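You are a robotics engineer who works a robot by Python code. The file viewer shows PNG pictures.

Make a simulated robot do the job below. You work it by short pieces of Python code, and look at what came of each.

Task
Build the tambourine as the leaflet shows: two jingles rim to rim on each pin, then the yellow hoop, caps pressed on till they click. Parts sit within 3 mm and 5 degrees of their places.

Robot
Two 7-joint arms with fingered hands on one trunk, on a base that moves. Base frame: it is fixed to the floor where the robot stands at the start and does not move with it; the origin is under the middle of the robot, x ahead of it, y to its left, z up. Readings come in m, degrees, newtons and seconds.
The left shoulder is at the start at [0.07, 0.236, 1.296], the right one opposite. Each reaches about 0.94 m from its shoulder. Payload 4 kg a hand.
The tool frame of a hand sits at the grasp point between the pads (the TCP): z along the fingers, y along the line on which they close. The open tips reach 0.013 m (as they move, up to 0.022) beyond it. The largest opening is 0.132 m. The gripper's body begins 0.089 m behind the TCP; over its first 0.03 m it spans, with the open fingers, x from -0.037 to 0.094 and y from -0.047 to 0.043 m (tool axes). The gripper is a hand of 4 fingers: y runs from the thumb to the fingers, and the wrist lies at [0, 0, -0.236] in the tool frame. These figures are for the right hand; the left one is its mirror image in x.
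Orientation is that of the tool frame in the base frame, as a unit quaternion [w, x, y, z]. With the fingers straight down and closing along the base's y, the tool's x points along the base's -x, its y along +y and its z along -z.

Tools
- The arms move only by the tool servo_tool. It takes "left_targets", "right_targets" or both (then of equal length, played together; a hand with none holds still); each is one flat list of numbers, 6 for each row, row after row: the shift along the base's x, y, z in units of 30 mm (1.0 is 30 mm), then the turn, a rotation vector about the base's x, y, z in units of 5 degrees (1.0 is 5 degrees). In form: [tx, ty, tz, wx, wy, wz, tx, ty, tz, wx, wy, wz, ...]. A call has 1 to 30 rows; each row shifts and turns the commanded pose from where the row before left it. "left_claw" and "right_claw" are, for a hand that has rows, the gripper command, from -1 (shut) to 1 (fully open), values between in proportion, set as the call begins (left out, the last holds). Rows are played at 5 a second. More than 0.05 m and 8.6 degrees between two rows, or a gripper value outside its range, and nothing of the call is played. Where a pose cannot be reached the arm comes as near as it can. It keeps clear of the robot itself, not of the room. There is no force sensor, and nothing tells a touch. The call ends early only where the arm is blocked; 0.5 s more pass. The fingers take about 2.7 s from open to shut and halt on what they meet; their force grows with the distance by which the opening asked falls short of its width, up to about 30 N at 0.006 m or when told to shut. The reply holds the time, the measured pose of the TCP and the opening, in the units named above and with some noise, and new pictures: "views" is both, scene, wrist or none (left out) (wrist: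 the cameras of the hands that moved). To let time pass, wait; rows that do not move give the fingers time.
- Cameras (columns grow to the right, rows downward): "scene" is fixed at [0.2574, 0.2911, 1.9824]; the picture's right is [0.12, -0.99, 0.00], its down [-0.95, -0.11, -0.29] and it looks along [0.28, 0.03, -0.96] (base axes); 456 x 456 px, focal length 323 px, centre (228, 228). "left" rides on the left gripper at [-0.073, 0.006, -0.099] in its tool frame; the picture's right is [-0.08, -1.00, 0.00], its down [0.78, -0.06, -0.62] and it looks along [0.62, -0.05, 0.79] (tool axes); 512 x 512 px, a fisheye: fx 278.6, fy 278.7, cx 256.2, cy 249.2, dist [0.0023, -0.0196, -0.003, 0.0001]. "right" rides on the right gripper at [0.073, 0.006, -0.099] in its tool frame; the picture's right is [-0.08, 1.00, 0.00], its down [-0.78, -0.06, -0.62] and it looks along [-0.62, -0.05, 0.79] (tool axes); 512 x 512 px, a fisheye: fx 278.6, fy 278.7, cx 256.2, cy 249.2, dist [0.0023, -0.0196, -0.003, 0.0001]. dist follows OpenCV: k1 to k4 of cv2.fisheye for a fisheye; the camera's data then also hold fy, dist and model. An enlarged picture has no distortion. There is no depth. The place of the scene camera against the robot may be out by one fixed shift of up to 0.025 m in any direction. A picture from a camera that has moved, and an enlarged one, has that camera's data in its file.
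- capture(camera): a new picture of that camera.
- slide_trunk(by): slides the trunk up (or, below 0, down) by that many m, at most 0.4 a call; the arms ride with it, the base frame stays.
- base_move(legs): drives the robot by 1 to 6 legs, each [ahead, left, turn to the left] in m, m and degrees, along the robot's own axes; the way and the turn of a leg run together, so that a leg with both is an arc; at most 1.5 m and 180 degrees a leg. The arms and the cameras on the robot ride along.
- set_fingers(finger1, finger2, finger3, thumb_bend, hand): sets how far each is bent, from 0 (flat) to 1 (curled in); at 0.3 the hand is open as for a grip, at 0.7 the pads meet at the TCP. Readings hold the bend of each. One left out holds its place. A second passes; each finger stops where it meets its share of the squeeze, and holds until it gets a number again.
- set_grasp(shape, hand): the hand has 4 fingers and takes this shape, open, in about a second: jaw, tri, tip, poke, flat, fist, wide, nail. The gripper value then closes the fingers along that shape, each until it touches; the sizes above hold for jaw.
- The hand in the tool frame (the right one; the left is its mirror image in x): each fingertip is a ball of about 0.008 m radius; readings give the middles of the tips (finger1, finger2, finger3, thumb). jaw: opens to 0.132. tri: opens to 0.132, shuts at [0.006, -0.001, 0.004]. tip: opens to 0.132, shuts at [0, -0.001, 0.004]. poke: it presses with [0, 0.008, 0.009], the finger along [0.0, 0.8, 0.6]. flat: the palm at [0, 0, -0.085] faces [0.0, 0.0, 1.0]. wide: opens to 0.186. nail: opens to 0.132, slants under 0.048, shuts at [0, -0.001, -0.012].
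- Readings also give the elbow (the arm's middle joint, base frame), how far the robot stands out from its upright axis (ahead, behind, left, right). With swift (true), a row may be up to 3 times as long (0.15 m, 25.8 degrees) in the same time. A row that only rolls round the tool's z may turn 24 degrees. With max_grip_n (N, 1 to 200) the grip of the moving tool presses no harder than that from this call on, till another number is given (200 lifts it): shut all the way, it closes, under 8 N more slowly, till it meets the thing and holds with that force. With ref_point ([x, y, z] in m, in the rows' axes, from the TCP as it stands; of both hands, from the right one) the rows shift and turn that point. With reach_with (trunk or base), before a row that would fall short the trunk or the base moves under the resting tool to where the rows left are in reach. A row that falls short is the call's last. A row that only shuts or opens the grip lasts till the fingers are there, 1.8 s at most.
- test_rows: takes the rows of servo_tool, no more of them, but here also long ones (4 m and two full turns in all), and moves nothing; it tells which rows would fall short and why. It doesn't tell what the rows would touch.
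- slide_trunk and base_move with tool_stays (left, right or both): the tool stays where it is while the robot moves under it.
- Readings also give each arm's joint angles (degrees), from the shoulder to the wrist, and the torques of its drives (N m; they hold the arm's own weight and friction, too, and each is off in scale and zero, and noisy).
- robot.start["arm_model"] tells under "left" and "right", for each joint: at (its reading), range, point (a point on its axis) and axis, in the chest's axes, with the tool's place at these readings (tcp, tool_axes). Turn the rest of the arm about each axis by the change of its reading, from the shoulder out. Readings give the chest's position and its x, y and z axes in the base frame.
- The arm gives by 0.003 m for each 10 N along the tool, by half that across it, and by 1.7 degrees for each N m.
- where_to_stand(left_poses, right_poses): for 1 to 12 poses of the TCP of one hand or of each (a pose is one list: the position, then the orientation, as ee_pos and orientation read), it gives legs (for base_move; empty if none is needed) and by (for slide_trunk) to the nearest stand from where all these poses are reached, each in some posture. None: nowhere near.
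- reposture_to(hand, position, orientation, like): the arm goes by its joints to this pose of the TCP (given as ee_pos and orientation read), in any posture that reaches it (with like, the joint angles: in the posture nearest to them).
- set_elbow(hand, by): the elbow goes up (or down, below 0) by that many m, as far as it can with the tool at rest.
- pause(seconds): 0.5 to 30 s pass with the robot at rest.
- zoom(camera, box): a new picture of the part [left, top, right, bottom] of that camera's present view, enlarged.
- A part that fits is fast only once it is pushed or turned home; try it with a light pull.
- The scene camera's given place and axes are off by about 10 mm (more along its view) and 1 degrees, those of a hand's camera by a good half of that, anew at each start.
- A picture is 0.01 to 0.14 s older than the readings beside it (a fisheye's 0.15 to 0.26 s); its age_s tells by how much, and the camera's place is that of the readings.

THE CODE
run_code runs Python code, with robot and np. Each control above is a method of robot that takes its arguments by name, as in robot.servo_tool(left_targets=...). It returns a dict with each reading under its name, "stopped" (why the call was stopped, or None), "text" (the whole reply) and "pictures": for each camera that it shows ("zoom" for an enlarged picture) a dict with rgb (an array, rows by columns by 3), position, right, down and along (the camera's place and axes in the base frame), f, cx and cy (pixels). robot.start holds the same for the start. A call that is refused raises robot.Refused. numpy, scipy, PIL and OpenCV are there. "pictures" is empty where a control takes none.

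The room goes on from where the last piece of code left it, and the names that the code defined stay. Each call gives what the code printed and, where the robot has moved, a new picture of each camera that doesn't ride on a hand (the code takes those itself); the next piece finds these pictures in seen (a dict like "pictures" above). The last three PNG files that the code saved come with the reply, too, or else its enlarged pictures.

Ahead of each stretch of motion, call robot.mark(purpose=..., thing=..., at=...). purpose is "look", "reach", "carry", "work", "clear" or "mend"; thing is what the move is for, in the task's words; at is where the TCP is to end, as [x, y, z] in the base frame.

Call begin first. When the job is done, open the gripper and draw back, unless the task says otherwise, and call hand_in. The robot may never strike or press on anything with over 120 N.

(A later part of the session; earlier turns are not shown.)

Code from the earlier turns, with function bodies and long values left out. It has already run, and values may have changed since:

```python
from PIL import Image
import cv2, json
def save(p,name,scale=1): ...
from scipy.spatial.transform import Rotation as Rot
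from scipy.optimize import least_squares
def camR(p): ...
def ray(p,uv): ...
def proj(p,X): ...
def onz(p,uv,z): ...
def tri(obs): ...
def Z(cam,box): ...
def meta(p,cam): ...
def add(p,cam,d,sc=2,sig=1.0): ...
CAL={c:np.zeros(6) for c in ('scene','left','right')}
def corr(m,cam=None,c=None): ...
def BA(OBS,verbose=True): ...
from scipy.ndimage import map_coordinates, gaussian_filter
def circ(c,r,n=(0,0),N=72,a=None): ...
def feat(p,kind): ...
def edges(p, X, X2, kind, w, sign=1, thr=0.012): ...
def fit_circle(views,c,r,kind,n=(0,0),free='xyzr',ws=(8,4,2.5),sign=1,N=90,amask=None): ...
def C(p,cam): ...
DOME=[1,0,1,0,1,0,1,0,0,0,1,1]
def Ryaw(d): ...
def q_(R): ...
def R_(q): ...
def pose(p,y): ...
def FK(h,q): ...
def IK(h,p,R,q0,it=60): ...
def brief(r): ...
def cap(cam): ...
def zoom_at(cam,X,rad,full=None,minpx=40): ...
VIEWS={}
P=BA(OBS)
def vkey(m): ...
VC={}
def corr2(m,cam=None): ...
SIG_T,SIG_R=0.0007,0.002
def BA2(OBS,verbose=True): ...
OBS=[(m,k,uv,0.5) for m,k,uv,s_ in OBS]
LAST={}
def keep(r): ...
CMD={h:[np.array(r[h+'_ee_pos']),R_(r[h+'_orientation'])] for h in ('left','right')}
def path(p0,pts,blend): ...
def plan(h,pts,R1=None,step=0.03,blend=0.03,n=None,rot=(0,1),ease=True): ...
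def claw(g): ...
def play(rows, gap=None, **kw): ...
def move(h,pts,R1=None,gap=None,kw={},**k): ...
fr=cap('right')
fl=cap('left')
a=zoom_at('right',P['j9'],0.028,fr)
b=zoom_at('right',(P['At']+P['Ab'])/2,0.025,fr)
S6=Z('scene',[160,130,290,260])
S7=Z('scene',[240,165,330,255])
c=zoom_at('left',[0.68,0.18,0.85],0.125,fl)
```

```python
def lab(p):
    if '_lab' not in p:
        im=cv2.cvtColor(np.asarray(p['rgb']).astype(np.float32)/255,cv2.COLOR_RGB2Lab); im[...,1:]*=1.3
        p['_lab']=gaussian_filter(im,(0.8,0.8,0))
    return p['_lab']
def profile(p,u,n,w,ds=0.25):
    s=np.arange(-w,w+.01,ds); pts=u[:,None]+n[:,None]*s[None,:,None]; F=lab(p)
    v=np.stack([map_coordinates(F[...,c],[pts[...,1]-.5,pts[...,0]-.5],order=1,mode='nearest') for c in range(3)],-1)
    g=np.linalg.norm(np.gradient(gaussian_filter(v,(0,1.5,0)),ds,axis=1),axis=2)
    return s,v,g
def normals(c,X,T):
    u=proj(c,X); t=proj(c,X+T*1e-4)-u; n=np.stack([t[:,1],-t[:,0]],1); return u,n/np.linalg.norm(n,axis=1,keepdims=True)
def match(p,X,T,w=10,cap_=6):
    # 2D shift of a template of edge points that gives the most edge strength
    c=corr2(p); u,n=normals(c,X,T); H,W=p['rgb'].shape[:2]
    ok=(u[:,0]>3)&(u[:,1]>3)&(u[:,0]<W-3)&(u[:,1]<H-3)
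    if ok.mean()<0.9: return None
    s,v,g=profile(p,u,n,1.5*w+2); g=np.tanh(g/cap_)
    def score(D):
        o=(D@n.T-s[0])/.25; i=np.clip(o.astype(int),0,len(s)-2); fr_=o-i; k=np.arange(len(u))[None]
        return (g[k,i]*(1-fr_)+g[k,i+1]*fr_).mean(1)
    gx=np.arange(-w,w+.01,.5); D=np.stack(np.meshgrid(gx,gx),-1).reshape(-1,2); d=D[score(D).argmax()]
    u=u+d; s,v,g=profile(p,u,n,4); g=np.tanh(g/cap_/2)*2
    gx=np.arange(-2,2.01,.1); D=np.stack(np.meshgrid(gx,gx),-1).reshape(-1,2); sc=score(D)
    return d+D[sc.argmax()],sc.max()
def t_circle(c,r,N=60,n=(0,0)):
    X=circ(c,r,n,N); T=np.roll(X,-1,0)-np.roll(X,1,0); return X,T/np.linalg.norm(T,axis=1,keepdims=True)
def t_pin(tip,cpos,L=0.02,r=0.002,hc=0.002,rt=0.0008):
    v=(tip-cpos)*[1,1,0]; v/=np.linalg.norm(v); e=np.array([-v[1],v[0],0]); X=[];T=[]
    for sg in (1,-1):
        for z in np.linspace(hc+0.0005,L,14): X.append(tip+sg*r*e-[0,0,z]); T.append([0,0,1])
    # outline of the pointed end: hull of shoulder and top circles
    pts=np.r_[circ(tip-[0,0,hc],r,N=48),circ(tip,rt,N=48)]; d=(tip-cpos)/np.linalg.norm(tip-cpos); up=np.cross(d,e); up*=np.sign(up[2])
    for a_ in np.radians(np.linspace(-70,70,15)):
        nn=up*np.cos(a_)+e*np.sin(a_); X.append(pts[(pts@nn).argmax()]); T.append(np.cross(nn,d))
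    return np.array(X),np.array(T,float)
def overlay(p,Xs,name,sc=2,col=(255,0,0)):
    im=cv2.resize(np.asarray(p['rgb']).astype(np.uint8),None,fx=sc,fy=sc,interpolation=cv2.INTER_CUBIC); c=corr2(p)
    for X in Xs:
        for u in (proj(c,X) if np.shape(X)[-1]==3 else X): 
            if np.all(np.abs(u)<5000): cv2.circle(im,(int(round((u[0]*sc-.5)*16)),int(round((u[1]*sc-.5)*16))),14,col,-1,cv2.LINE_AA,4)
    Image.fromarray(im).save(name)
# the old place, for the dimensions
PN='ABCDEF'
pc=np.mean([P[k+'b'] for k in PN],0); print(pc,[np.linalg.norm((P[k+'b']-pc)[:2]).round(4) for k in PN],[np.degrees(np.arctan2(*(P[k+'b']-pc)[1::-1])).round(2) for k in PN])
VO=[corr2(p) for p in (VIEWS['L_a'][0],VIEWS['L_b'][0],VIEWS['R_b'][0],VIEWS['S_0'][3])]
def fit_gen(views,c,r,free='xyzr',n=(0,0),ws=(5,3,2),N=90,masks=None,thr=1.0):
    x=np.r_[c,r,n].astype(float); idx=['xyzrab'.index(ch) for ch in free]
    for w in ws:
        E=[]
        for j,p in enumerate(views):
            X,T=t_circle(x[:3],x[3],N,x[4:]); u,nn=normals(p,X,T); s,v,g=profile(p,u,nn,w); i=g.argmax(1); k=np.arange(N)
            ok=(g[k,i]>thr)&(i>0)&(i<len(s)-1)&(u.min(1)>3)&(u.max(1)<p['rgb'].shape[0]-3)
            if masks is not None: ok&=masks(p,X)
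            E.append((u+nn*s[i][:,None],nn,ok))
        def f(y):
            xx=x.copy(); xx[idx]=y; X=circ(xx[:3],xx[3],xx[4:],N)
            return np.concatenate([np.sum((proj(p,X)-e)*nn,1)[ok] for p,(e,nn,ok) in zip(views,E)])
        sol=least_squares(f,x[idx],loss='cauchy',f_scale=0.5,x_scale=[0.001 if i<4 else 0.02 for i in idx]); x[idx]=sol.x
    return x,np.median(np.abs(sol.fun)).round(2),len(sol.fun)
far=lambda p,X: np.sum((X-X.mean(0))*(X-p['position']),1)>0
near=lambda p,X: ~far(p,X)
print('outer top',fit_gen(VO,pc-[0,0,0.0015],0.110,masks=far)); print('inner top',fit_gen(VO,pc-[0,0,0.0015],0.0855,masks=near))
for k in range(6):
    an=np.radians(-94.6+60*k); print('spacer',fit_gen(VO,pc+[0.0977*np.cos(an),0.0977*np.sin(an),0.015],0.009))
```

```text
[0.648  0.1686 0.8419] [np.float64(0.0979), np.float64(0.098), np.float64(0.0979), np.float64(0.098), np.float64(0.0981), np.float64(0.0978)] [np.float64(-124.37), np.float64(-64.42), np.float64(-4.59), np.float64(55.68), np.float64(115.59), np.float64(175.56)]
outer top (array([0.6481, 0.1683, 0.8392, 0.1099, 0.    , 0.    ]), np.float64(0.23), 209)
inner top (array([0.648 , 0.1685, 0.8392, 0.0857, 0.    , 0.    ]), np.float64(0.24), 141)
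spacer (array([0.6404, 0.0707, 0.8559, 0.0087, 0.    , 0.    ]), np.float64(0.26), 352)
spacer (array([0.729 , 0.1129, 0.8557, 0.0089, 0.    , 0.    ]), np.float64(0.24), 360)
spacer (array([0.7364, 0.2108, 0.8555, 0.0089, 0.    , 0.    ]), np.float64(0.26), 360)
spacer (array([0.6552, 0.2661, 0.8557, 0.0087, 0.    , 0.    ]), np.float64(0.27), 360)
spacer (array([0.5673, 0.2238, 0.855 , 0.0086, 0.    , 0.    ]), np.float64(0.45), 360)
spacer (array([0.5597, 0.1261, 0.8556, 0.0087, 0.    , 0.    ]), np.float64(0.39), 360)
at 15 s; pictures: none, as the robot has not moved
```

```python
RP=0.098; ZT=0.8722; ZS=0.8556
def pin_xy(H,k): an=H[2]+np.radians(60*(k-2)); return np.array([H[0]+RP*np.cos(an),H[1]+RP*np.sin(an)])
def sp_xy(H,k): an=H[2]+np.radians(60*(k-2)+30); return np.array([H[0]+RP*np.cos(an),H[1]+RP*np.sin(an)])
H0=np.array([0.648,0.1685,np.radians(-4.4)])
pts=np.array([onz(corr2(S7,'scene'),np.array([uv])/2,0.8716)[0] for uv in [(640,593),(679,338),(464,172),(211,253),(163,503),(377,678)]])
H=least_squares(lambda h:np.concatenate([pin_xy(h,k)-pts[k,:2] for k in range(6)]),H0).x; print(H,np.degrees(H[2]))
for k in range(6):
    P[f's{k}_0']=np.r_[sp_xy(H0,k),ZS]; P[f'p{k}_0']=np.r_[pin_xy(H0,k),ZT]; P[f's{k}_1']=np.r_[sp_xy(H,k),ZS]; P[f'p{k}_1']=np.r_[pin_xy(H,k),ZT]
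for i in range(12): P[f'r{i}']=P[f'j{i}']-[0,0,0.0067 if DOME[i] else 0.003]
def auto(p,names,w=None,show=None,minsc=0.55,sig=0.5):
    c=corr2(p); out=[]; vis=[]
    for nm in names:
        X0=P[nm]; d=np.linalg.norm(X0-c['position']); dz=(X0-c['position'])@c['along']
        if dz<0.25*d: continue
        u0=proj(c,X0)[0]; W=p['rgb'].shape[0]
        if u0.min()<5 or u0.max()>W-5: continue
        ww=w or float(np.clip(0.003*p['f']/dz,4,24))
        if nm[0]=='p': X,T=t_pin(X0,c['position'])
        elif nm[0]=='s': X,T=t_circle(X0,0.0088)
        elif nm[0]=='r': X,T=t_circle(X0,0.0222,90)
        elif nm[0]=='h': X,T=t_circle(X0,0.003,40)
        if nm[0]=='p' and 0.004*p['f']/dz<5: continue
        u=proj(c,X)
        if u.min()<2 or u.max()>W-2: continue
        L=map_coordinates(lab(p)[...,0],[u[:,1],u[:,0]],order=1,mode='nearest')
        if nm[0]!='h' and (L<14).mean()>0.15: continue
        m=match(p,X,T,ww)
        if m is None or m[1]<minsc: continue
        out.append((meta(p,p['cam']),nm,u0+m[0],sig*max(1,p['f']/dz/3000))); vis.append(u+m[0])
    if show: overlay(p,vis,show)
    return out
S7['cam']='scene'
VIEWS['L_c']=[c,zoom_at('left',[0.66,-0.045,0.85],0.15,fl),zoom_at('left',[0.66,0.453,0.85],0.125,fl)]
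VIEWS['R_c']=[zoom_at('right',[H[0],H[1],0.85],0.125,fr),zoom_at('right',[0.59,-0.04,0.85],0.10,fr),zoom_at('right',[0.72,-0.05,0.85],0.11,fr)]
hn=lambda e:[f'{t}{k}_{e}' for t in 'sp' for k in range(6)]; RN=[f'r{i}' for i in range(12)]
new=auto(VIEWS['L_c'][0],hn(1)+RN,show='a.png')+auto(VIEWS['R_c'][0],hn(1)+RN,show='b.png')+auto(VIEWS['R_c'][1],hn(1)+RN,show='c.png')
print(len(new))
```

```text
[ 0.6886  0.1797 -0.0758] -4.340696488515589
31
at 15 s; pictures: a.png, b.png, c.png
```

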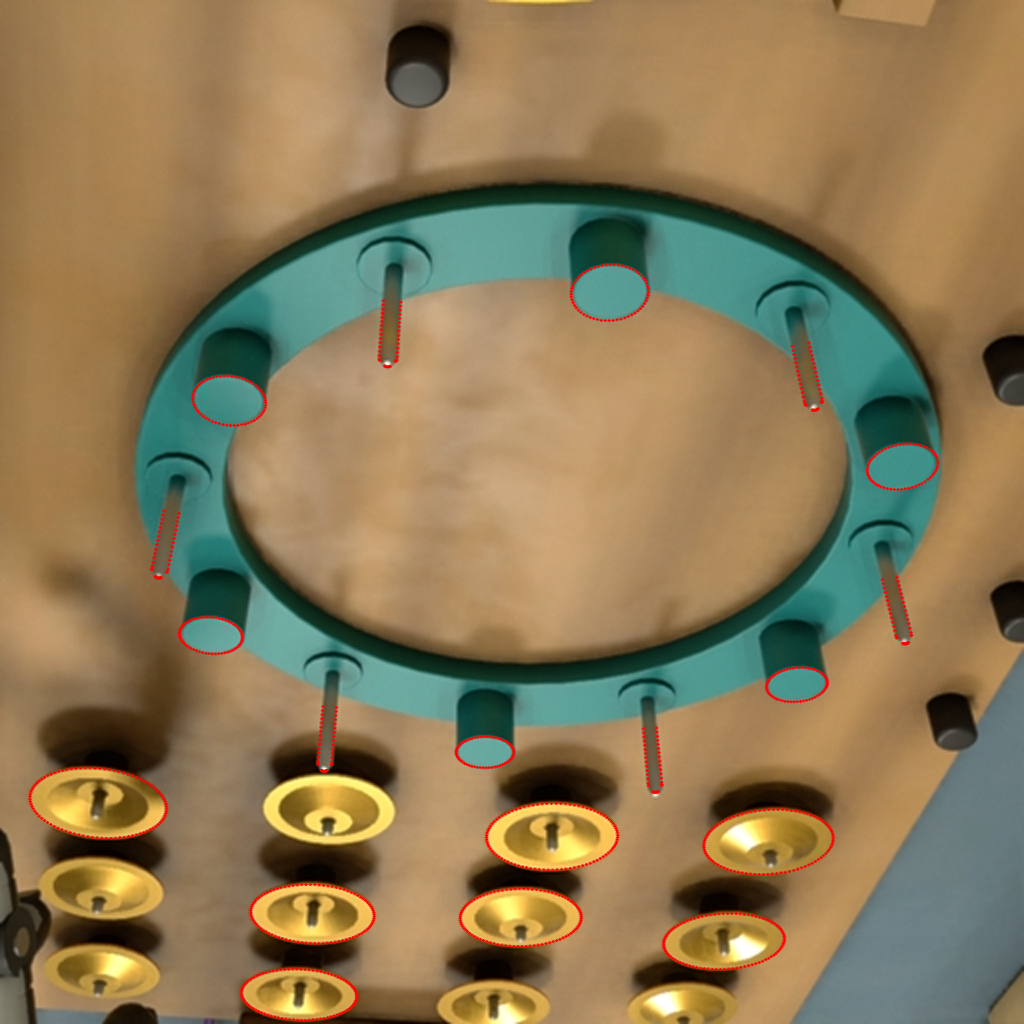

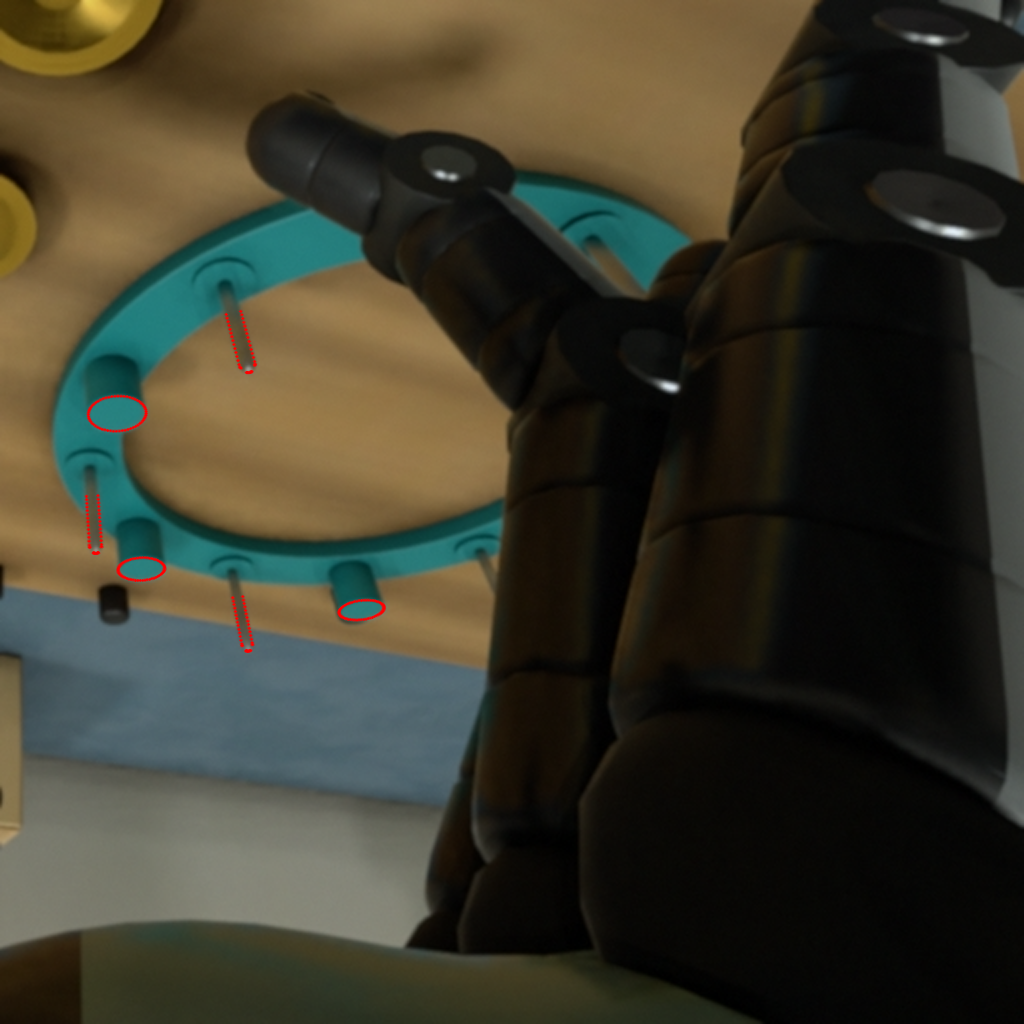

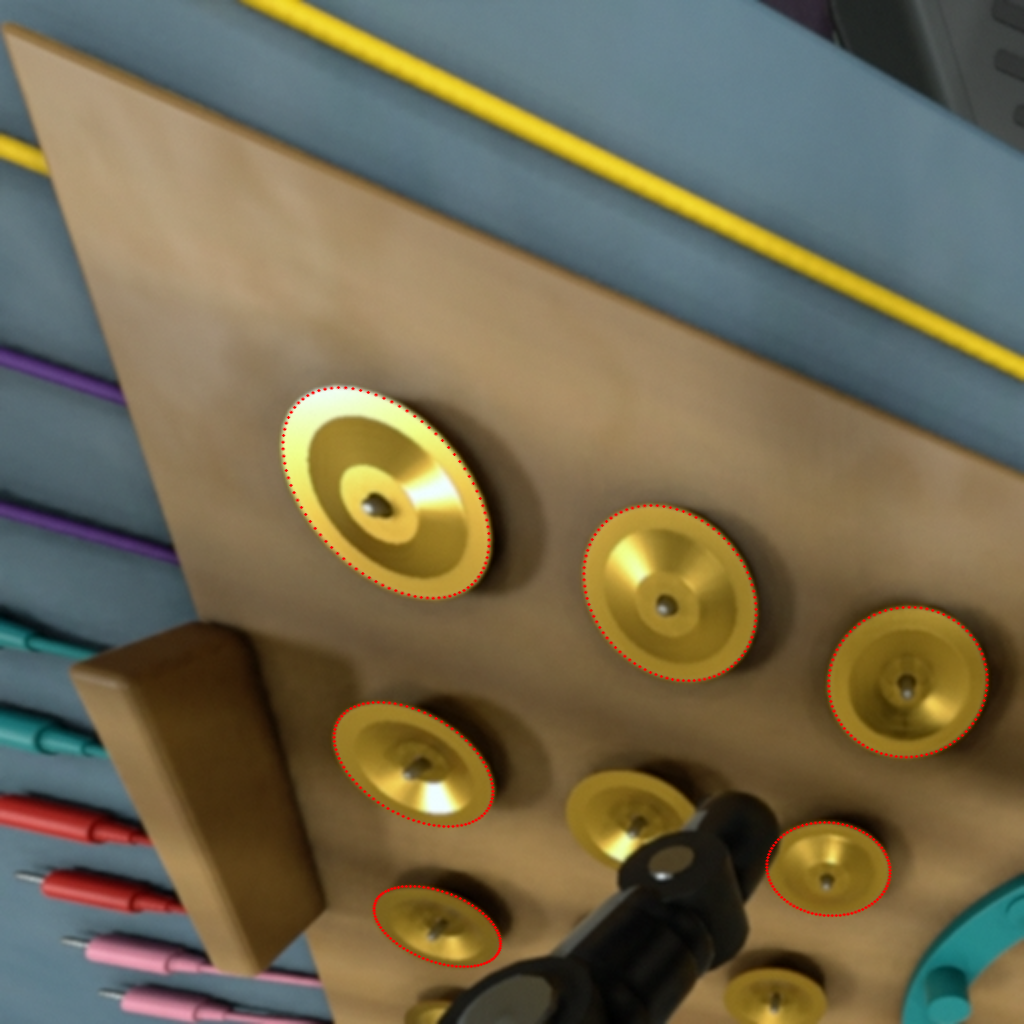

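```python
for key,e in (('L_0',0),('R_0',0),('L_a',0),('L_b',0),('R_b',0),('S_0',0)):
    for p in VIEWS[key]: OBS+=auto(p,hn(e)+RN)
OBS+=new+auto(S7,hn(1))+auto(VIEWS['L_c'][1],RN)+auto(VIEWS['R_c'][2],RN)
bad=BA2(OBS,2); print(len(bad),[(b[0],b[1][0],b[2]) for b in bad])
for k in RN+hn(0)+hn(1): print(k,P[k])
def tips_world(h,pos=None,R=None,r=None):
    r=r or LAST; pos=CMD[h][0] if pos is None else pos; R=CMD[h][1] if R is None else R
    return pos+R.apply(np.array(r[h+'_fingertips']))
def sphere_outline(c,X,rad,N=40):
    d=X-c['position']; D=np.linalg.norm(d); d/=D; e=np.cross(d,[0,0,1.]); e/=np.linalg.norm(e); g=np.cross(d,e); a=np.linspace(0,2*np.pi,N,endpoint=False)
    return X-d*rad**2/D+rad*np.sqrt(1-(rad/D)**2)*(np.cos(a)[:,None]*e+np.sin(a)[:,None]*g)
tw=tips_world('right',CMD['right'][0]+[-0.0008,0,0])
a=zoom_at('right',tw[[1,3]].mean(0),0.05,fr); b=zoom_at('left',tw[[1,3]].mean(0)+[0,0.02,0],0.05,fl)
overlay(a,[sphere_outline(corr2(a),t,0.008) for t in tw],'a.png'); overlay(b,[sphere_outline(corr2(b),t,0.008) for t in tw],'b.png')
save(a,'c.png',1)
```

```text
n 387 views 8 rms 0.579 max 3.18
scene [ -9.5 -19.6  -0.7  -9.  -11.9  13.2] +- [2.5 2.5 2.5 2.7 3.  3.5]
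left [ 6.3  0.7  6.8 -5.3 -2.1 -2.1] +- [1.6 2.2 2.4 0.9 1.9 2.3]
right [-0.4 -1.9 -2.1 -6.4  1.8  1.3] +- [2.1 2.3 2.5 1.4 2.  2.4]
('scene', np.float64(0.2574), np.float64(0.2911), np.float64(1.9824)) [ 0.  0.  0.  0.  0. -0.]
('right', np.float64(0.3207), np.float64(-0.1145), np.float64(1.2424)) [ 0.7 -0.6  0.2 -0.1  0.5 -0. ]
('left', np.float64(0.4969), np.float64(0.2477), np.float64(1.256)) [ 0.2  0.3 -1.7 -0.  -0.1  0.3]
('left', np.float64(0.5059), np.float64(0.3549), np.float64(1.2285)) [0.7 0.6 0.3 0.  0.2 0.4]
('right', np.float64(0.473), np.float64(0.0478), np.float64(1.2418)) [ 0.1  1.7  0.2 -0.2  0.   0.3]
('left', np.float64(0.6555), np.float64(0.5163), np.float64(1.2283)) [ 0.2 -0.3  0.2  0.4 -0.6 -0.5]
('left', np.float64(0.6557), np.float64(0.5146), np.float64(1.1092)) [-0.1 -1.   0.8 -0.7  0.5 -0.1]
('right', np.float64(0.4864), np.float64(0.0061), np.float64(1.0035)) [-0.6 -1.4 -0.4  0.6 -0.5 -0.2]
9 [('Bt', 'scene', np.float64(-2.3)), ('Ab', 'left', np.float64(2.2)), ('p1_0', 'scene', np.float64(-2.6)), ('j5', 'right', np.float64(-2.2)), ('j9', 'right', np.float64(-2.4)), ('p4_0', 'left', np.float64(2.1)), ('p1_0', 'scene', np.float64(3.1)), ('p1_1', 'scene', np.float64(2.4)), ('p5_1', 'scene', np.float64(3.2))]
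r0 [0.7819 0.0081 0.8433]
r1 [ 0.7767 -0.0576  0.847 ]
r2 [ 0.7715 -0.1232  0.8434]
r3 [0.7064 0.0141 0.8469]
r4 [ 0.7012 -0.0516  0.8433]
r5 [ 0.696  -0.1173  0.847 ]
r6 [0.6309 0.0201 0.8433]
r7 [ 0.6256 -0.0456  0.847 ]
r8 [ 0.6205 -0.1115  0.847 ]
r9 [0.5553 0.026  0.8469]
r10 [ 0.5502 -0.0397  0.8431]
r11 [ 0.545  -0.1055  0.8433]
s0_0 [0.6388 0.0708 0.8567]
s1_0 [0.7275 0.1127 0.8564]
s2_0 [0.7349 0.2104 0.8568]
s3_0 [0.6543 0.2657 0.8567]
s4_0 [0.5664 0.2237 0.8566]
s5_0 [0.5583 0.1263 0.8565]
p0_0 [0.5914 0.0877 0.8732]
p1_0 [0.6887 0.0801 0.8735]
p2_0 [0.7442 0.1606 0.8734]
p3_0 [0.7022 0.2488 0.8734]
p4_0 [0.6046 0.2567 0.8731]
p5_0 [0.5494 0.1764 0.8734]
s0_1 [0.6789 0.082  0.8565]
s1_1 [0.7673 0.1237 0.8563]
s2_1 [0.7752 0.2214 0.8561]
s3_1 [0.6943 0.2768 0.8565]
s4_1 [0.6065 0.2346 0.8563]
s5_1 [0.5983 0.1376 0.8567]
p0_1 [0.6313 0.0988 0.8733]
p1_1 [0.7287 0.0916 0.8724]
p2_1 [0.7842 0.1716 0.8732]
p3_1 [0.7421 0.26   0.8731]
p4_1 [0.6447 0.2677 0.8731]
p5_1 [0.5892 0.1879 0.8735]
at 15 s; pictures: a.png, b.png, c.png
```

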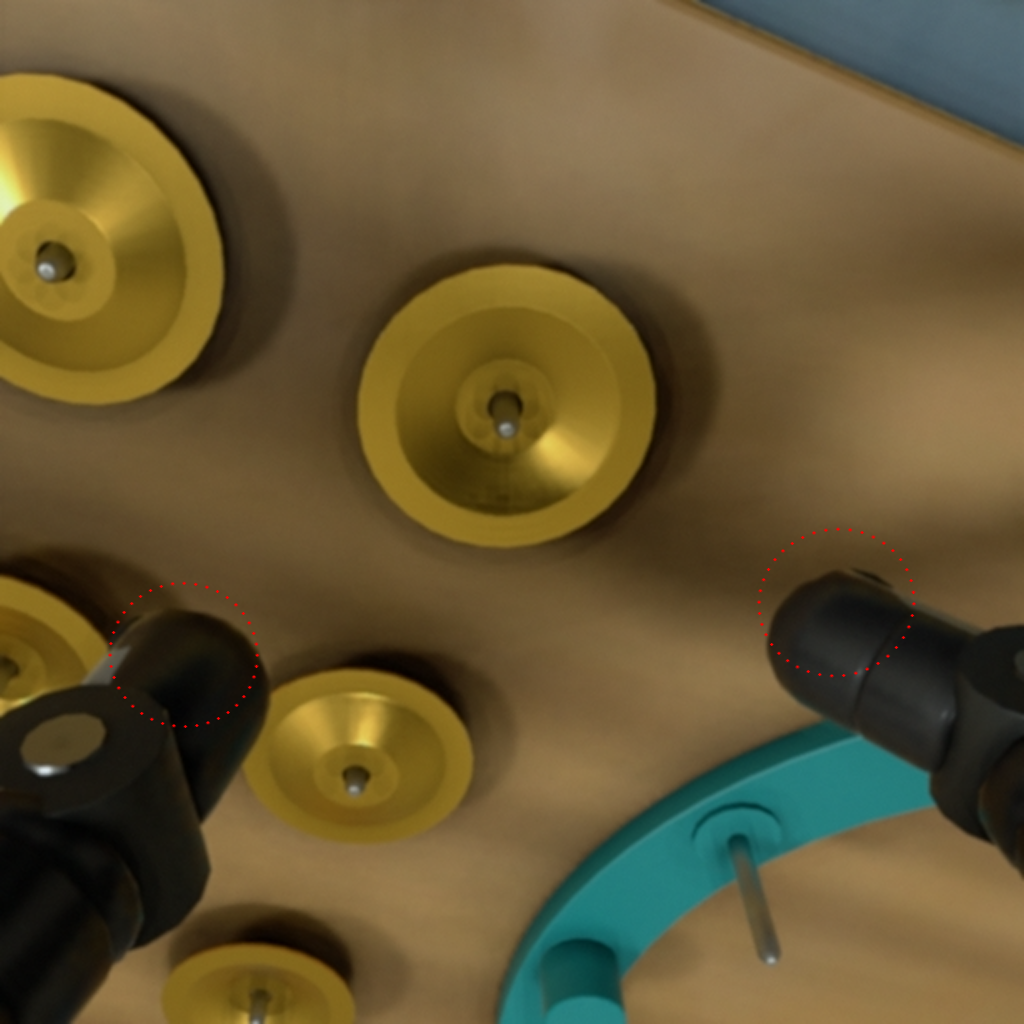

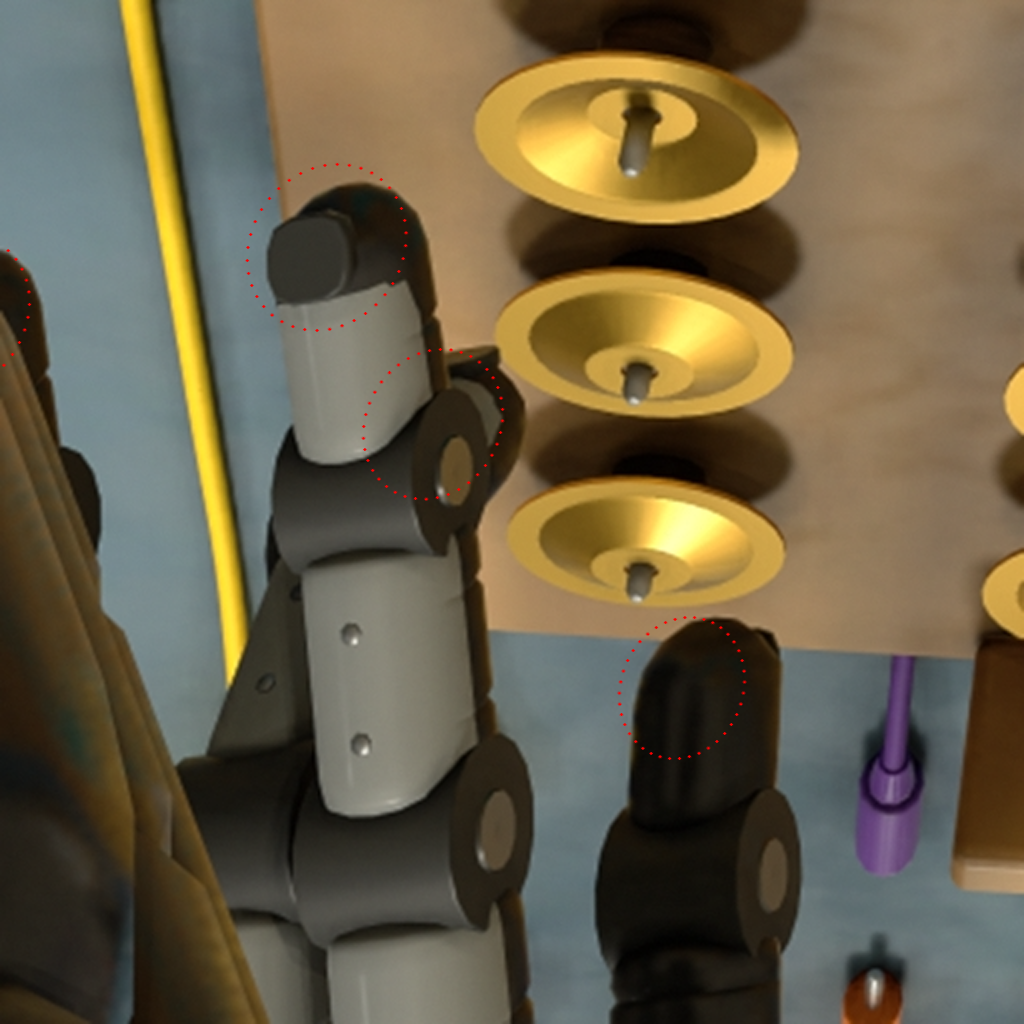

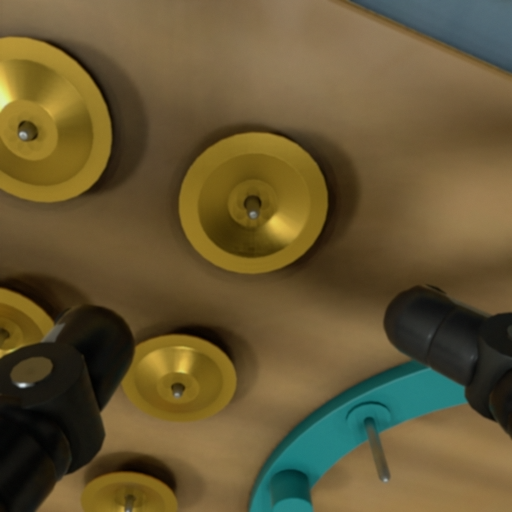

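```python
def fit_ball(p,u0,r0,a0,a1,show=None):
    # circle through the outline of a fingertip between two picture angles (deg)
    x=np.array([u0[0],u0[1],r0],float); an=np.radians(np.linspace(a0,a1,40)); n=np.c_[np.cos(an),np.sin(an)]
    for w in (5,3,2):
        u=x[:2]+x[2]*n; s,v,g=profile(p,u,n,w); e=u+n*s[g.argmax(1)][:,None]
        x=least_squares(lambda y:np.r_[np.linalg.norm(e-y[:2],axis=1)-y[2],(y[2]-r0)*0.7],x,loss='cauchy',f_scale=1).x
    return x,x[:2]+x[2]*np.c_[np.cos(np.linspace(0,6.28,60)),np.sin(np.linspace(0,6.28,60))]
x1,o1=fit_ball(a,(419,321),35,125,280); x3,o3=fit_ball(a,(96,343),38,225,375)
y3,o3b=fit_ball(b,(354,346),36,175,300); y0,o0=fit_ball(b,(176,129),37,240,360)
print(x1,x3,y3,y0)
overlay(a,[o1,o3],'a.png'); overlay(b,[o3b,o0],'b.png')
X,e=tri([(corr2(a),x3[:2]),(corr2(b),y3[:2])]); print('thumb',X,e,'reading',tw[3],(X-tw[3])*1000)
for nm,p,x,t in (('f2',a,x1,tw[1]),('th',a,x3,tw[3]),('thL',b,y3,tw[3]),('f1L',b,y0,tw[0])):
    c_=corr2(p); d=(t-c_['position'])@c_['along']; print(nm,'radius',x[2]*d/p['f'])
twl=tips_world('left'); c=zoom_at('left',twl[0],0.02,fl); d=zoom_at('left',twl[3],0.02,fl)
im=[]
for p in (c,d):
    overlay(p,[sphere_outline(corr2(p),t,0.008) for t in twl],'c.png',1); im.append(np.array(Image.open('c.png')))
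Image.fromarray(np.hstack(im)).save('c.png')
```

```text
[419.2058 322.3002  34.9656] [ 90.8132 349.1303  43.538 ] [360.4901 350.928   41.5004] [179.3969 126.4728  34.5933]
thumb [ 0.5743 -0.009   0.9036] [np.float64(0.0002542172534654265), np.float64(0.00025421725346544107)] reading [ 0.5691 -0.0094  0.902 ] [5.2227 0.4561 1.6009]
f2 radius 0.007667397719074181
th radius 0.009743479431620867
thL radius 0.010916375677529913
f1L radius 0.007497148576044268
at 15 s; pictures: a.png, b.png, c.png
```

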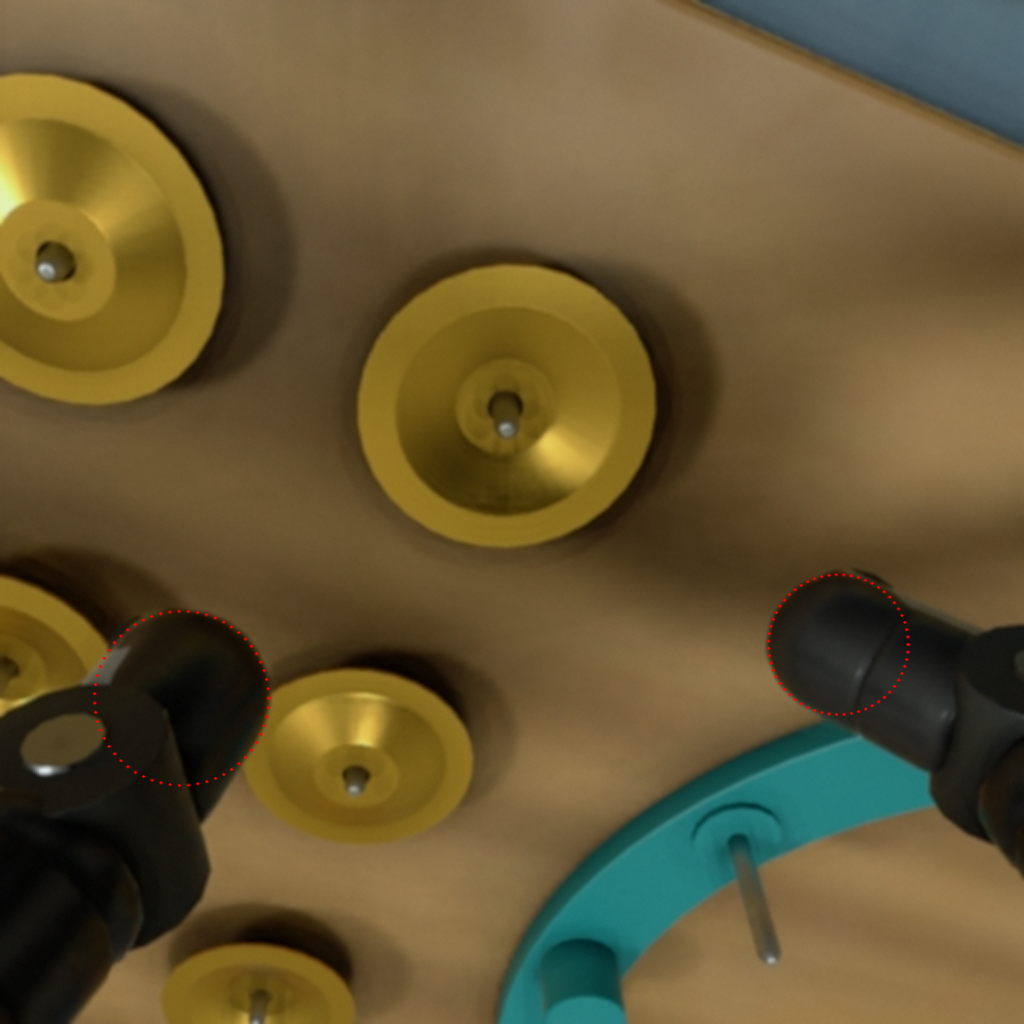

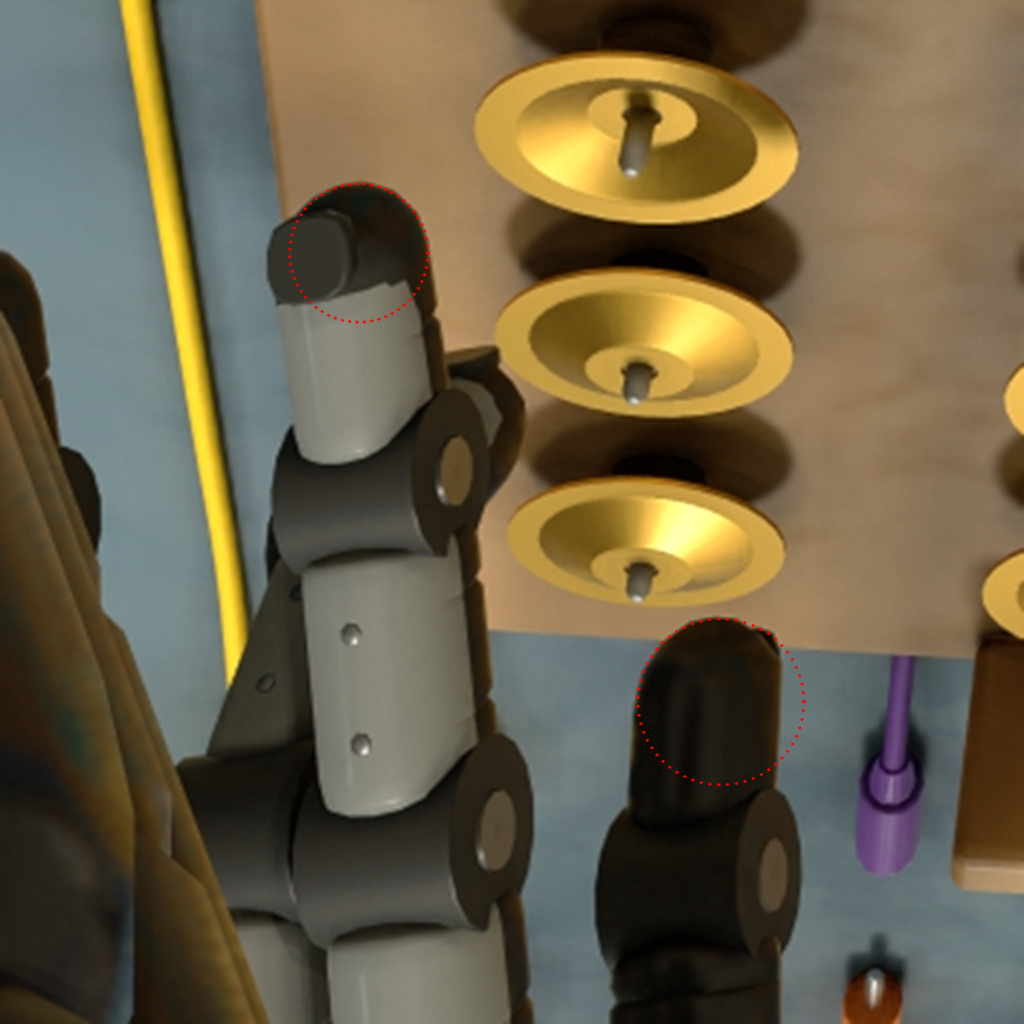

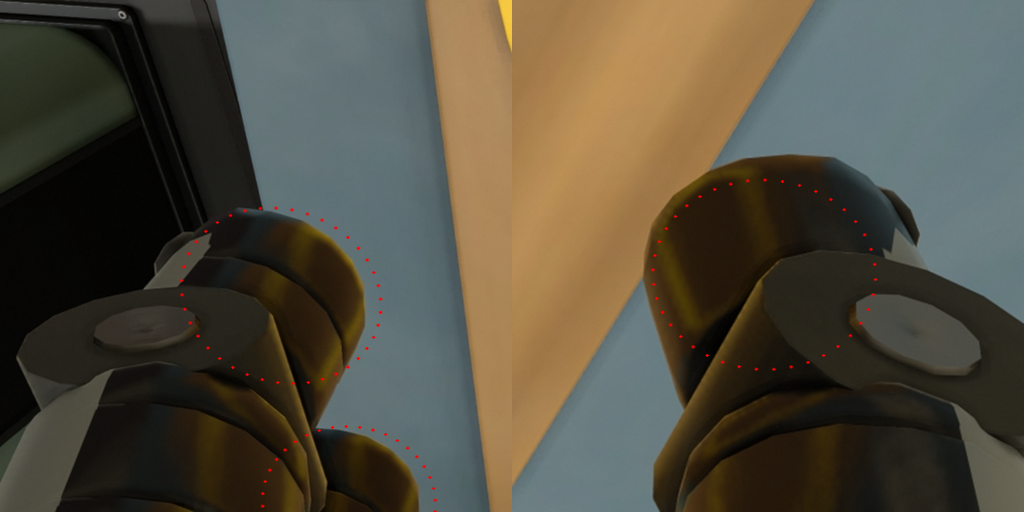

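```python
PRI={}
def BA2(OBS,verbose=True):
    keys=[vkey(o[0]) for o in OBS]
    cnt={}
    for o,k in zip(OBS,keys): cnt.setdefault(o[1],set()).add(k)
    names=[n for n in cnt if len(cnt[n])>1 or n in PRI]; ns=set(names); sel=[i for i,o in enumerate(OBS) if o[1] in ns]
    O=[OBS[i] for i in sel]; keys=[keys[i] for i in sel]
    vs=list(dict.fromkeys(keys)); cams=['scene','left','right']
    vi=np.array([vs.index(k) for k in keys]); ci=np.array([cams.index(k[0]) for k in keys]); pi=np.array([names.index(o[1]) for o in O])
    Rm=np.array([camR(o[0]) for o in O]); pos=np.array([o[0]['position'] for o in O])
    dc=np.array([ray(o[0],o[2])[0]@camR(o[0]) for o in O])
    w=np.array([o[0]['f']/max(d[2],0.5)/o[3] for o,d in zip(O,dc)])
    e1=np.cross(dc,[0,1,0]); e1/=np.linalg.norm(e1,axis=1,keepdims=True); e2=np.cross(dc,e1)
    X0=np.array([P[k] if k in P else PRI[k][0] if k in PRI else tri([(corr2(o[0]),o[2]) for o in O if o[1]==k])[0] for k in names])
    nv=len(vs)
    pri=np.r_[[0.017]*3,[0.02]*3,[0.007]*3,[0.004]*3,[0.007]*3,[0.004]*3,np.concatenate([np.r_[[SIG_R]*3,[SIG_T]*3]*(1e-3 if k[0]=='scene' else 1) for k in vs]),np.concatenate([np.ones(3)*(PRI[k][1] if k in PRI else 10) for k in names])]
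    mu=np.r_[np.zeros(18+6*nv),np.concatenate([PRI[k][0] if k in PRI else X for k,X in zip(names,X0)])]
    def f(x):
        c=x[:18].reshape(3,6); v=x[18:18+6*nv].reshape(-1,6); X=x[18+6*nv:].reshape(-1,3)
        R=Rot.from_rotvec(v[:,:3]).as_matrix()[vi]@Rm@Rot.from_rotvec(c[:,:3]).as_matrix()[ci]
        p=pos+np.einsum('nij,nj->ni',Rm,c[ci,3:])+v[vi,3:]
        d=np.einsum('nji,nj->ni',R,X[pi]-p); d/=np.linalg.norm(d,axis=1,keepdims=True)
        return np.r_[np.sum(d*e1,1)*w,np.sum(d*e2,1)*w]
    x=np.r_[np.concatenate([CAL[k] for k in cams]),np.concatenate([VC.get(k,np.zeros(6)) for k in vs]),X0.ravel()]
    n=len(O); idx=np.arange(n)
    for it in range(14):
        f0=f(x); J=np.zeros((2*n,len(x))); h=1e-7
        for blk,ind,m_,wd in ((0,ci,3,6),(18,vi,nv,6),(18+6*nv,pi,len(names),3)):
            for j in range(wd):
                xx=x.copy(); xx[blk+j:blk+wd*m_:wd]+=h; df=(f(xx)-f0)/h
                J[idx,blk+ind*wd+j]=df[:n]; J[n+idx,blk+ind*wd+j]=df[n:]
        e=np.hypot(f0[:n],f0[n:]); ww=np.tile(1/np.sqrt(1+(e/1.5)**2) if it<3 else 1/(1+(e/2)**2),2)
        Hm=(J.T*ww)@J+np.diag(1/pri**2); dx=np.linalg.solve(Hm,-J.T@(ww*f0)-(x-mu)/pri**2); x=x+dx
        if np.abs(dx).max()<3e-6 and it>3: break
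    f0=f(x); e=np.hypot(f0[:n],f0[n:])
    for i,k in enumerate(cams): CAL[k]=x[6*i:6*i+6]
    for i,k in enumerate(vs): VC[k]=x[18+6*i:24+6*i]
    P.update(dict(zip(names,x[18+6*nv:].reshape(-1,3))))
    if verbose:
        sd=np.sqrt(np.diag(np.linalg.inv(Hm)))
        print('n',n,'views',nv,'median',np.median(e).round(2))
        for i,k in enumerate(cams): print(k,np.round(CAL[k]*1000,1),'+-',np.round(sd[6*i:6*i+6]*1000,1))
        if verbose>1:
            for k in vs: print(k[0],np.array(k[1:4]),np.round(VC[k]*1000,1))
    return [(O[i][1],keys[i][0],float(round(e[i],1))) for i in np.where(e>3.5)[0]]
add(a,'right',dict(Tf2=(419.2,322.3),Tth=(92,347.5)),1,2); add(b,'left',dict(Tth=(353.5,348),Tf1=(176,127)),1,2)
add(c,'left',dict(TLf1=(272,299)),1,6); add(d,'left',dict(TLth=(246,266)),1,6)
PRI.update(Tf2=(tw[1],0.0008),Tth=(tw[3],0.0008),Tf1=(tw[0],0.0008),TLf1=(twl[0],0.0009),TLth=(twl[3],0.0009))
print(BA2(OBS,2))
for k in PRI: print(k,(P[k]-PRI[k][0])*1000)
for k in RN+hn(1)+['tNR','tFR','tNL','tFL']+[f'c{i}' for i in range(6)]: print(k,P[k])
```

```text
n 393 views 8 median 0.51
scene [ -9.9 -18.7   5.   -9.2 -11.1  13.4] +- [2.5 2.4 1.7 2.6 2.9 2. ]
left [ 6.5 -3.5 10.8 -5.  -2.1 -0.5] +- [1.5 1.8 1.8 0.7 0.7 0.9]
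right [-0.2 -5.1  2.6 -6.7 -1.6  0.8] +- [2.  2.  1.9 0.8 0.8 0.9]
scene [0.2574 0.2911 1.9824] [ 0.  0.  0.  0.  0. -0.]
right [ 0.3207 -0.1145  1.2424] [ 0.9 -0.1  0.1 -0.5  0.5  0.1]
left [0.4969 0.2477 1.256 ] [-0.3  1.1 -1.8 -0.2 -0.3  0.2]
left [0.5059 0.3549 1.2285] [ 1.   1.   0.2 -0.7  0.7  0.4]
right [0.473  0.0478 1.2418] [-0.2  1.6 -0.2  0.1 -0.4  0.3]
left [0.6555 0.5163 1.2283] [ 0.4 -0.3  0.1  0.7 -0.8 -0.6]
left [0.6557 0.5146 1.1092] [ 0.3 -0.7  0.6 -0.4  0.4 -0.1]
right [0.4864 0.0061 1.0035] [-0.4 -1.7 -0.4  0.5 -0.2 -0.5]
[('j9', 'right', 3.5), ('p1_0', 'scene', 6.7), ('p1_1', 'scene', 3.5), ('p5_1', 'scene', 5.5), ('Tf1', 'left', 88.6)]
Tf2 [0.6982 0.3194 0.5838]
Tth [ 0.7486 -0.1837 -0.0503]
Tf1 [ 0.0595 -0.0117 -0.0209]
TLf1 [-0.1272 -0.0808  0.1195]
TLth [-0.8053 -0.0855 -0.6183]
r0 [0.7794 0.0058 0.8412]
r1 [ 0.7738 -0.0599  0.8449]
r2 [ 0.7682 -0.1256  0.8413]
r3 [0.7038 0.0122 0.8449]
r4 [ 0.6982 -0.0535  0.8413]
r5 [ 0.6926 -0.1192  0.845 ]
r6 [0.6282 0.0187 0.8414]
r7 [ 0.6226 -0.0471  0.8451]
r8 [ 0.6171 -0.1129  0.8451]
r9 [0.5527 0.0251 0.845 ]
r10 [ 0.5471 -0.0407  0.8413]
r11 [ 0.5415 -0.1065  0.8414]
s0_1 [0.6767 0.0803 0.8546]
s1_1 [0.7654 0.1216 0.8543]
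s2_1 [0.774  0.2194 0.8542]
s3_1 [0.6932 0.2753 0.8546]
s4_1 [0.6051 0.2335 0.8545]
s5_1 [0.5963 0.1365 0.8549]
p0_1 [0.6291 0.0975 0.8714]
p1_1 [0.7267 0.0897 0.8705]
p2_1 [0.7827 0.1695 0.8712]
p3_1 [0.7411 0.2582 0.8711]
p4_1 [0.6435 0.2665 0.8713]
p5_1 [0.5875 0.1861 0.8712]
tNR [ 0.4812 -0.1643  0.8295]
tFR [ 0.8181 -0.1927  0.8293]
tNL [0.5451 0.5898 0.8318]
tFL [0.8814 0.562  0.8297]
c0 [0.8542 0.5143 0.8416]
c1 [0.8566 0.4654 0.8388]
c2 [0.8067 0.2368 0.8365]
c3 [0.6492 0.323  0.8388]
c4 [0.8338 0.1363 0.8399]
c5 [0.8277 0.077  0.8402]
at 15 s; pictures: none, as the robot has not moved
```

```python
PRI['Tf1']=(tw[2],0.0008); P['Tf1']=tw[2].copy()
OBS=[o for o in OBS if not (o[0]['cam']=='scene' and o[1][0]=='p')]
print(BA2(OBS,1))
def hoop_from(e):
    pts=[(k,t,P[f'{t}{k}_{e}']) for t in 'sp' for k in range(6)]
    s=least_squares(lambda h:np.concatenate([(pin_xy if t=='p' else sp_xy)(h,k)-X[:2] for k,t,X in pts])*1000,H,loss='cauchy',f_scale=0.3)
    return s.x,np.abs(s.fun).max(),np.median([X[2] for k,t,X in pts if t=='p']),np.median([X[2] for k,t,X in pts if t=='s'])
H,e_,ZT,ZS=hoop_from(1); print(H,e_,ZT,ZS)
cb=corr2(VIEWS['R_b'][1]); print('handle base',onz(cb,np.array([(186,475),(271,781)])/2,0.8295))
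print('handle top',tri([(cb,np.array((150,520))/2),(corr2(VIEWS['L_a'][1]),np.array((234,812))/2)]))
ZTRAY=0.8295
YH=np.array([0.661,0.4525])
def obstacles(skip=(),nj=[0]*6):
    O=[]
    for k in range(6):
        O.append((*pin_xy(H,k),0.002,ZT,'pin')); O.append((*sp_xy(H,k),0.009,ZS,'spacer'))
        if nj[k]: O.append((*pin_xy(H,k),0.0222,ZS-0.0105+0.002*(nj[k]-1),'placed'))
    for an in np.radians(np.arange(0,360,4)):
        O.append((H[0]+RP*np.cos(an),H[1]+RP*np.sin(an),0.012,ZS-0.017,'ring')); O.append((YH[0]+RP*np.cos(an),YH[1]+RP*np.sin(an),0.012,0.849,'yellow'))
    for i in range(12):
        O.append((*P[f'r{i}'][:2],0.002,0.848,'peg'))
        if i not in skip: O.append((*P[f'r{i}'][:2],0.0222,0.845,f'j{i}'))
    for i in range(6): O.append((*P[f'c{i}'][:2],0.007,0.843,'cap'))
    for t in np.linspace(0,1,20): O.append((0.585+t*0.125,-0.167-t*0.0105,0.006,0.875,'handle'))
    return O
def hand_balls(gap):
    yf=gap/2+0.008; yt=-gap/2-0.0093
    return [((0,yf,0.005),0.008),((0,yf+0.009,-0.004),0.009),((0,yf+0.018,-0.013),0.012),((0,yt,0.0035),0.0093),((0,yt-0.006,-0.007),0.0098),((0,yt-0.012,-0.018),0.013),((0.023,0.097,-0.008),0.009),((-0.023,0.097,-0.008),0.009)]
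def clearance(tcp,yaw,gap,O):
    R=Ryaw(yaw); A=np.array([o[:4] for o in O]); best=(9,'')
    for b,rad in hand_balls(gap):
        X=tcp+R.apply(b); d=np.hypot(np.maximum(np.hypot(A[:,0]-X[0],A[:,1]-X[1])-A[:,2],0),np.maximum(X[2]-A[:,3],0))-rad
        if d.min()<best[0]: best=(d.min(),O[d.argmin()][4])
    return best
yaws=np.arange(-30,111,10); print('   ',yaws)
for i in range(12):
    O=obstacles(skip=[i]+([1,3,5,7,8,9] if DOME[i] else []),nj=[DOME[i]]*6)
    print('j',i,DOME[i],np.array([round(clearance(P[f'r{i}']+[0,0,0.0037],y,0.054,O)[0]*1000) for y in yaws]))
for k in range(6):
    O=obstacles(nj=[1 if j!=k else 0 for j in range(6)])
    print('pin',k,np.array([round(clearance(np.r_[pin_xy(H,k),ZS-0.0105+0.004],y,0.052,O)[0]*1000) for y in yaws]))
```

```text
n 378 views 8 median 0.51
scene [ -8.5 -17.7   4.7 -10.3  -9.2  14. ] +- [2.8 2.6 1.7 2.9 3.3 2.1]
left [ 6.4 -3.8 10.7 -5.1 -2.  -0.6] +- [1.5 1.8 1.8 0.7 0.7 0.8]
right [ 0.  -5.3  2.7 -6.6 -1.6  0.6] +- [2.  2.  1.9 0.8 0.8 0.8]
[('Bt', 'scene', 3.6)]
[ 0.685   0.1778 -0.0858] 0.577117840359298 0.8712561483698165 0.8546014114554286
handle base [[ 0.5929 -0.1619  0.8295]
 [ 0.7095 -0.1722  0.8295]]
handle top (array([ 0.5912, -0.1578,  0.8686]), [np.float64(0.002393619468435726), np.float64(0.002393619468435882)])
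    [-30 -20 -10   0  10  20  30  40  50  60  70  80  90 100 110]
j 0 1 [ 7  3  0  3  0 -9  0 -1 -3  0  8 12 10 -1 -3]
j 1 0 [ 4  0 -2 -2  0  3  0  3  3  0  3  4  4  3  0]
j 2 1 [10  4  4  4  4 -1 -4 -1 -1 -3 -1 10 11 -5 -9]
j 3 0 [ 5  1 -2 -2  1  1  3  9  5  5  3  4  4  3  0]
j 4 1 [-1  7  4  4  7 -1 -4 -1 -1 -3 -1 10 12 12 -3]
j 5 0 [ -6  -9 -10 -10  -9  -6  -1   3   3   0   3   4   4  -5  -9]
j 6 1 [ 3  0  0  2  0  0  4 12 23 19 14 12 10 -1 -3]
j 7 0 [ 3  0 -1 -1  0  3  0  3  3  0  3  4  4  3  0]
j 8 0 [ -6  -9 -10 -10  -9  -6  -2   3   3   0   3   4   4   3   5]
j 9 0 [-3  1 -1 -2  1  5 10 16 18 12  8  6  6  8 12]
j 10 1 [-1 -1 -2 -2 -1  3  9 16 23 25 20 17 17 20 25]
j 11 1 [ 2 -3 -5 -5 -3  2  8  8 11 17 20 17 17 20 25]
pin 0 [14 12  9  3 -8 -2 -7 -9 -7 -6 -9 -6 -2  2  2]
pin 1 [-2 -8  3 10 13 15 14 13 10  3 -8 -2 -7 -9 -7]
pin 2 [-6 -9 -6 -7 -9 -7 -2 -8  3  8 10 14 14 13 10]
pin 3 [15 13  4 -1 -2 -2 -6 -9 -6 -7 -9 -7 -2 -8  3]
pin 4 [-2 -2 -2 -2 -2 -2 -2  0 10  6  2 -2 -6 -9 -6]
pin 5 [-7 -9 -7 -6 -9 -6 -2  2  6 10 13 15 15 13 10]
at 15 s; pictures: none, as the robot has not moved
```

```python
def Rg(yaw,tilt=-1.8): return Ryaw(yaw)*Rot.from_euler('x',tilt,degrees=True)
cw=corr2(fr); Rt=CMD['right'][1]
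GT=np.array([0,-0.0007,0.0042])
tcp_now=((P['Tf2']-Rt.apply(LAST['right_fingertips'][1]))+(P['Tth']-Rt.apply(LAST['right_fingertips'][3])))/2
MOUNT={'right':camR(cw).T@(tcp_now-cw['position'])}
def tcp_seen(p): c=corr2(p); return c['position']+camR(c)@MOUNT[p['cam']]
BIAS={'right':tcp_now-CMD['right'][0]}; print(tcp_now,BIAS)
def tcp_for(h,X,R,G=None): return np.array(X)-R.apply(GT if G is None else G)-BIAS[h]
R=Rg(35); T=tcp_for('right',P['r9']-[0,0,0.0005],R); print(T)
robot.mark(purpose='reach',thing='first lower jingle',at=list(map(float,T)))
r=move('right',[T+[0,0,0.02],T],R,step=0.015,rot=(0,0.7))
fr=cap('right'); fl=cap('left')
a=zoom_at('right',P['r9'],0.045,fr); b=zoom_at('left',P['r9'],0.05,fl); save(a,'a.png',2); save(b,'b.png',2); save(fr,'c.png',2)
print(r['right_fingertips'])
```

```text
[0.5568 0.0261 0.9053] {'right': array([-0.0002,  0.0001,  0.0003])}
[0.5523 0.0255 0.8486]
right t=16.6 cmd [0.5523 0.0255 0.8486] read-cmd mm [ 0.5 -1.  -0. ] deg [-0.15  0.1   0.03] gap 0.0558 stopped None
[[0.0229, 0.1039, -0.0118], [0.0001, 0.0344, 0.0049], [-0.0225, 0.103, -0.0119], [0.0, -0.0377, 0.003]]
at 17 s; pictures: scene, a.png, b.png, c.png
```

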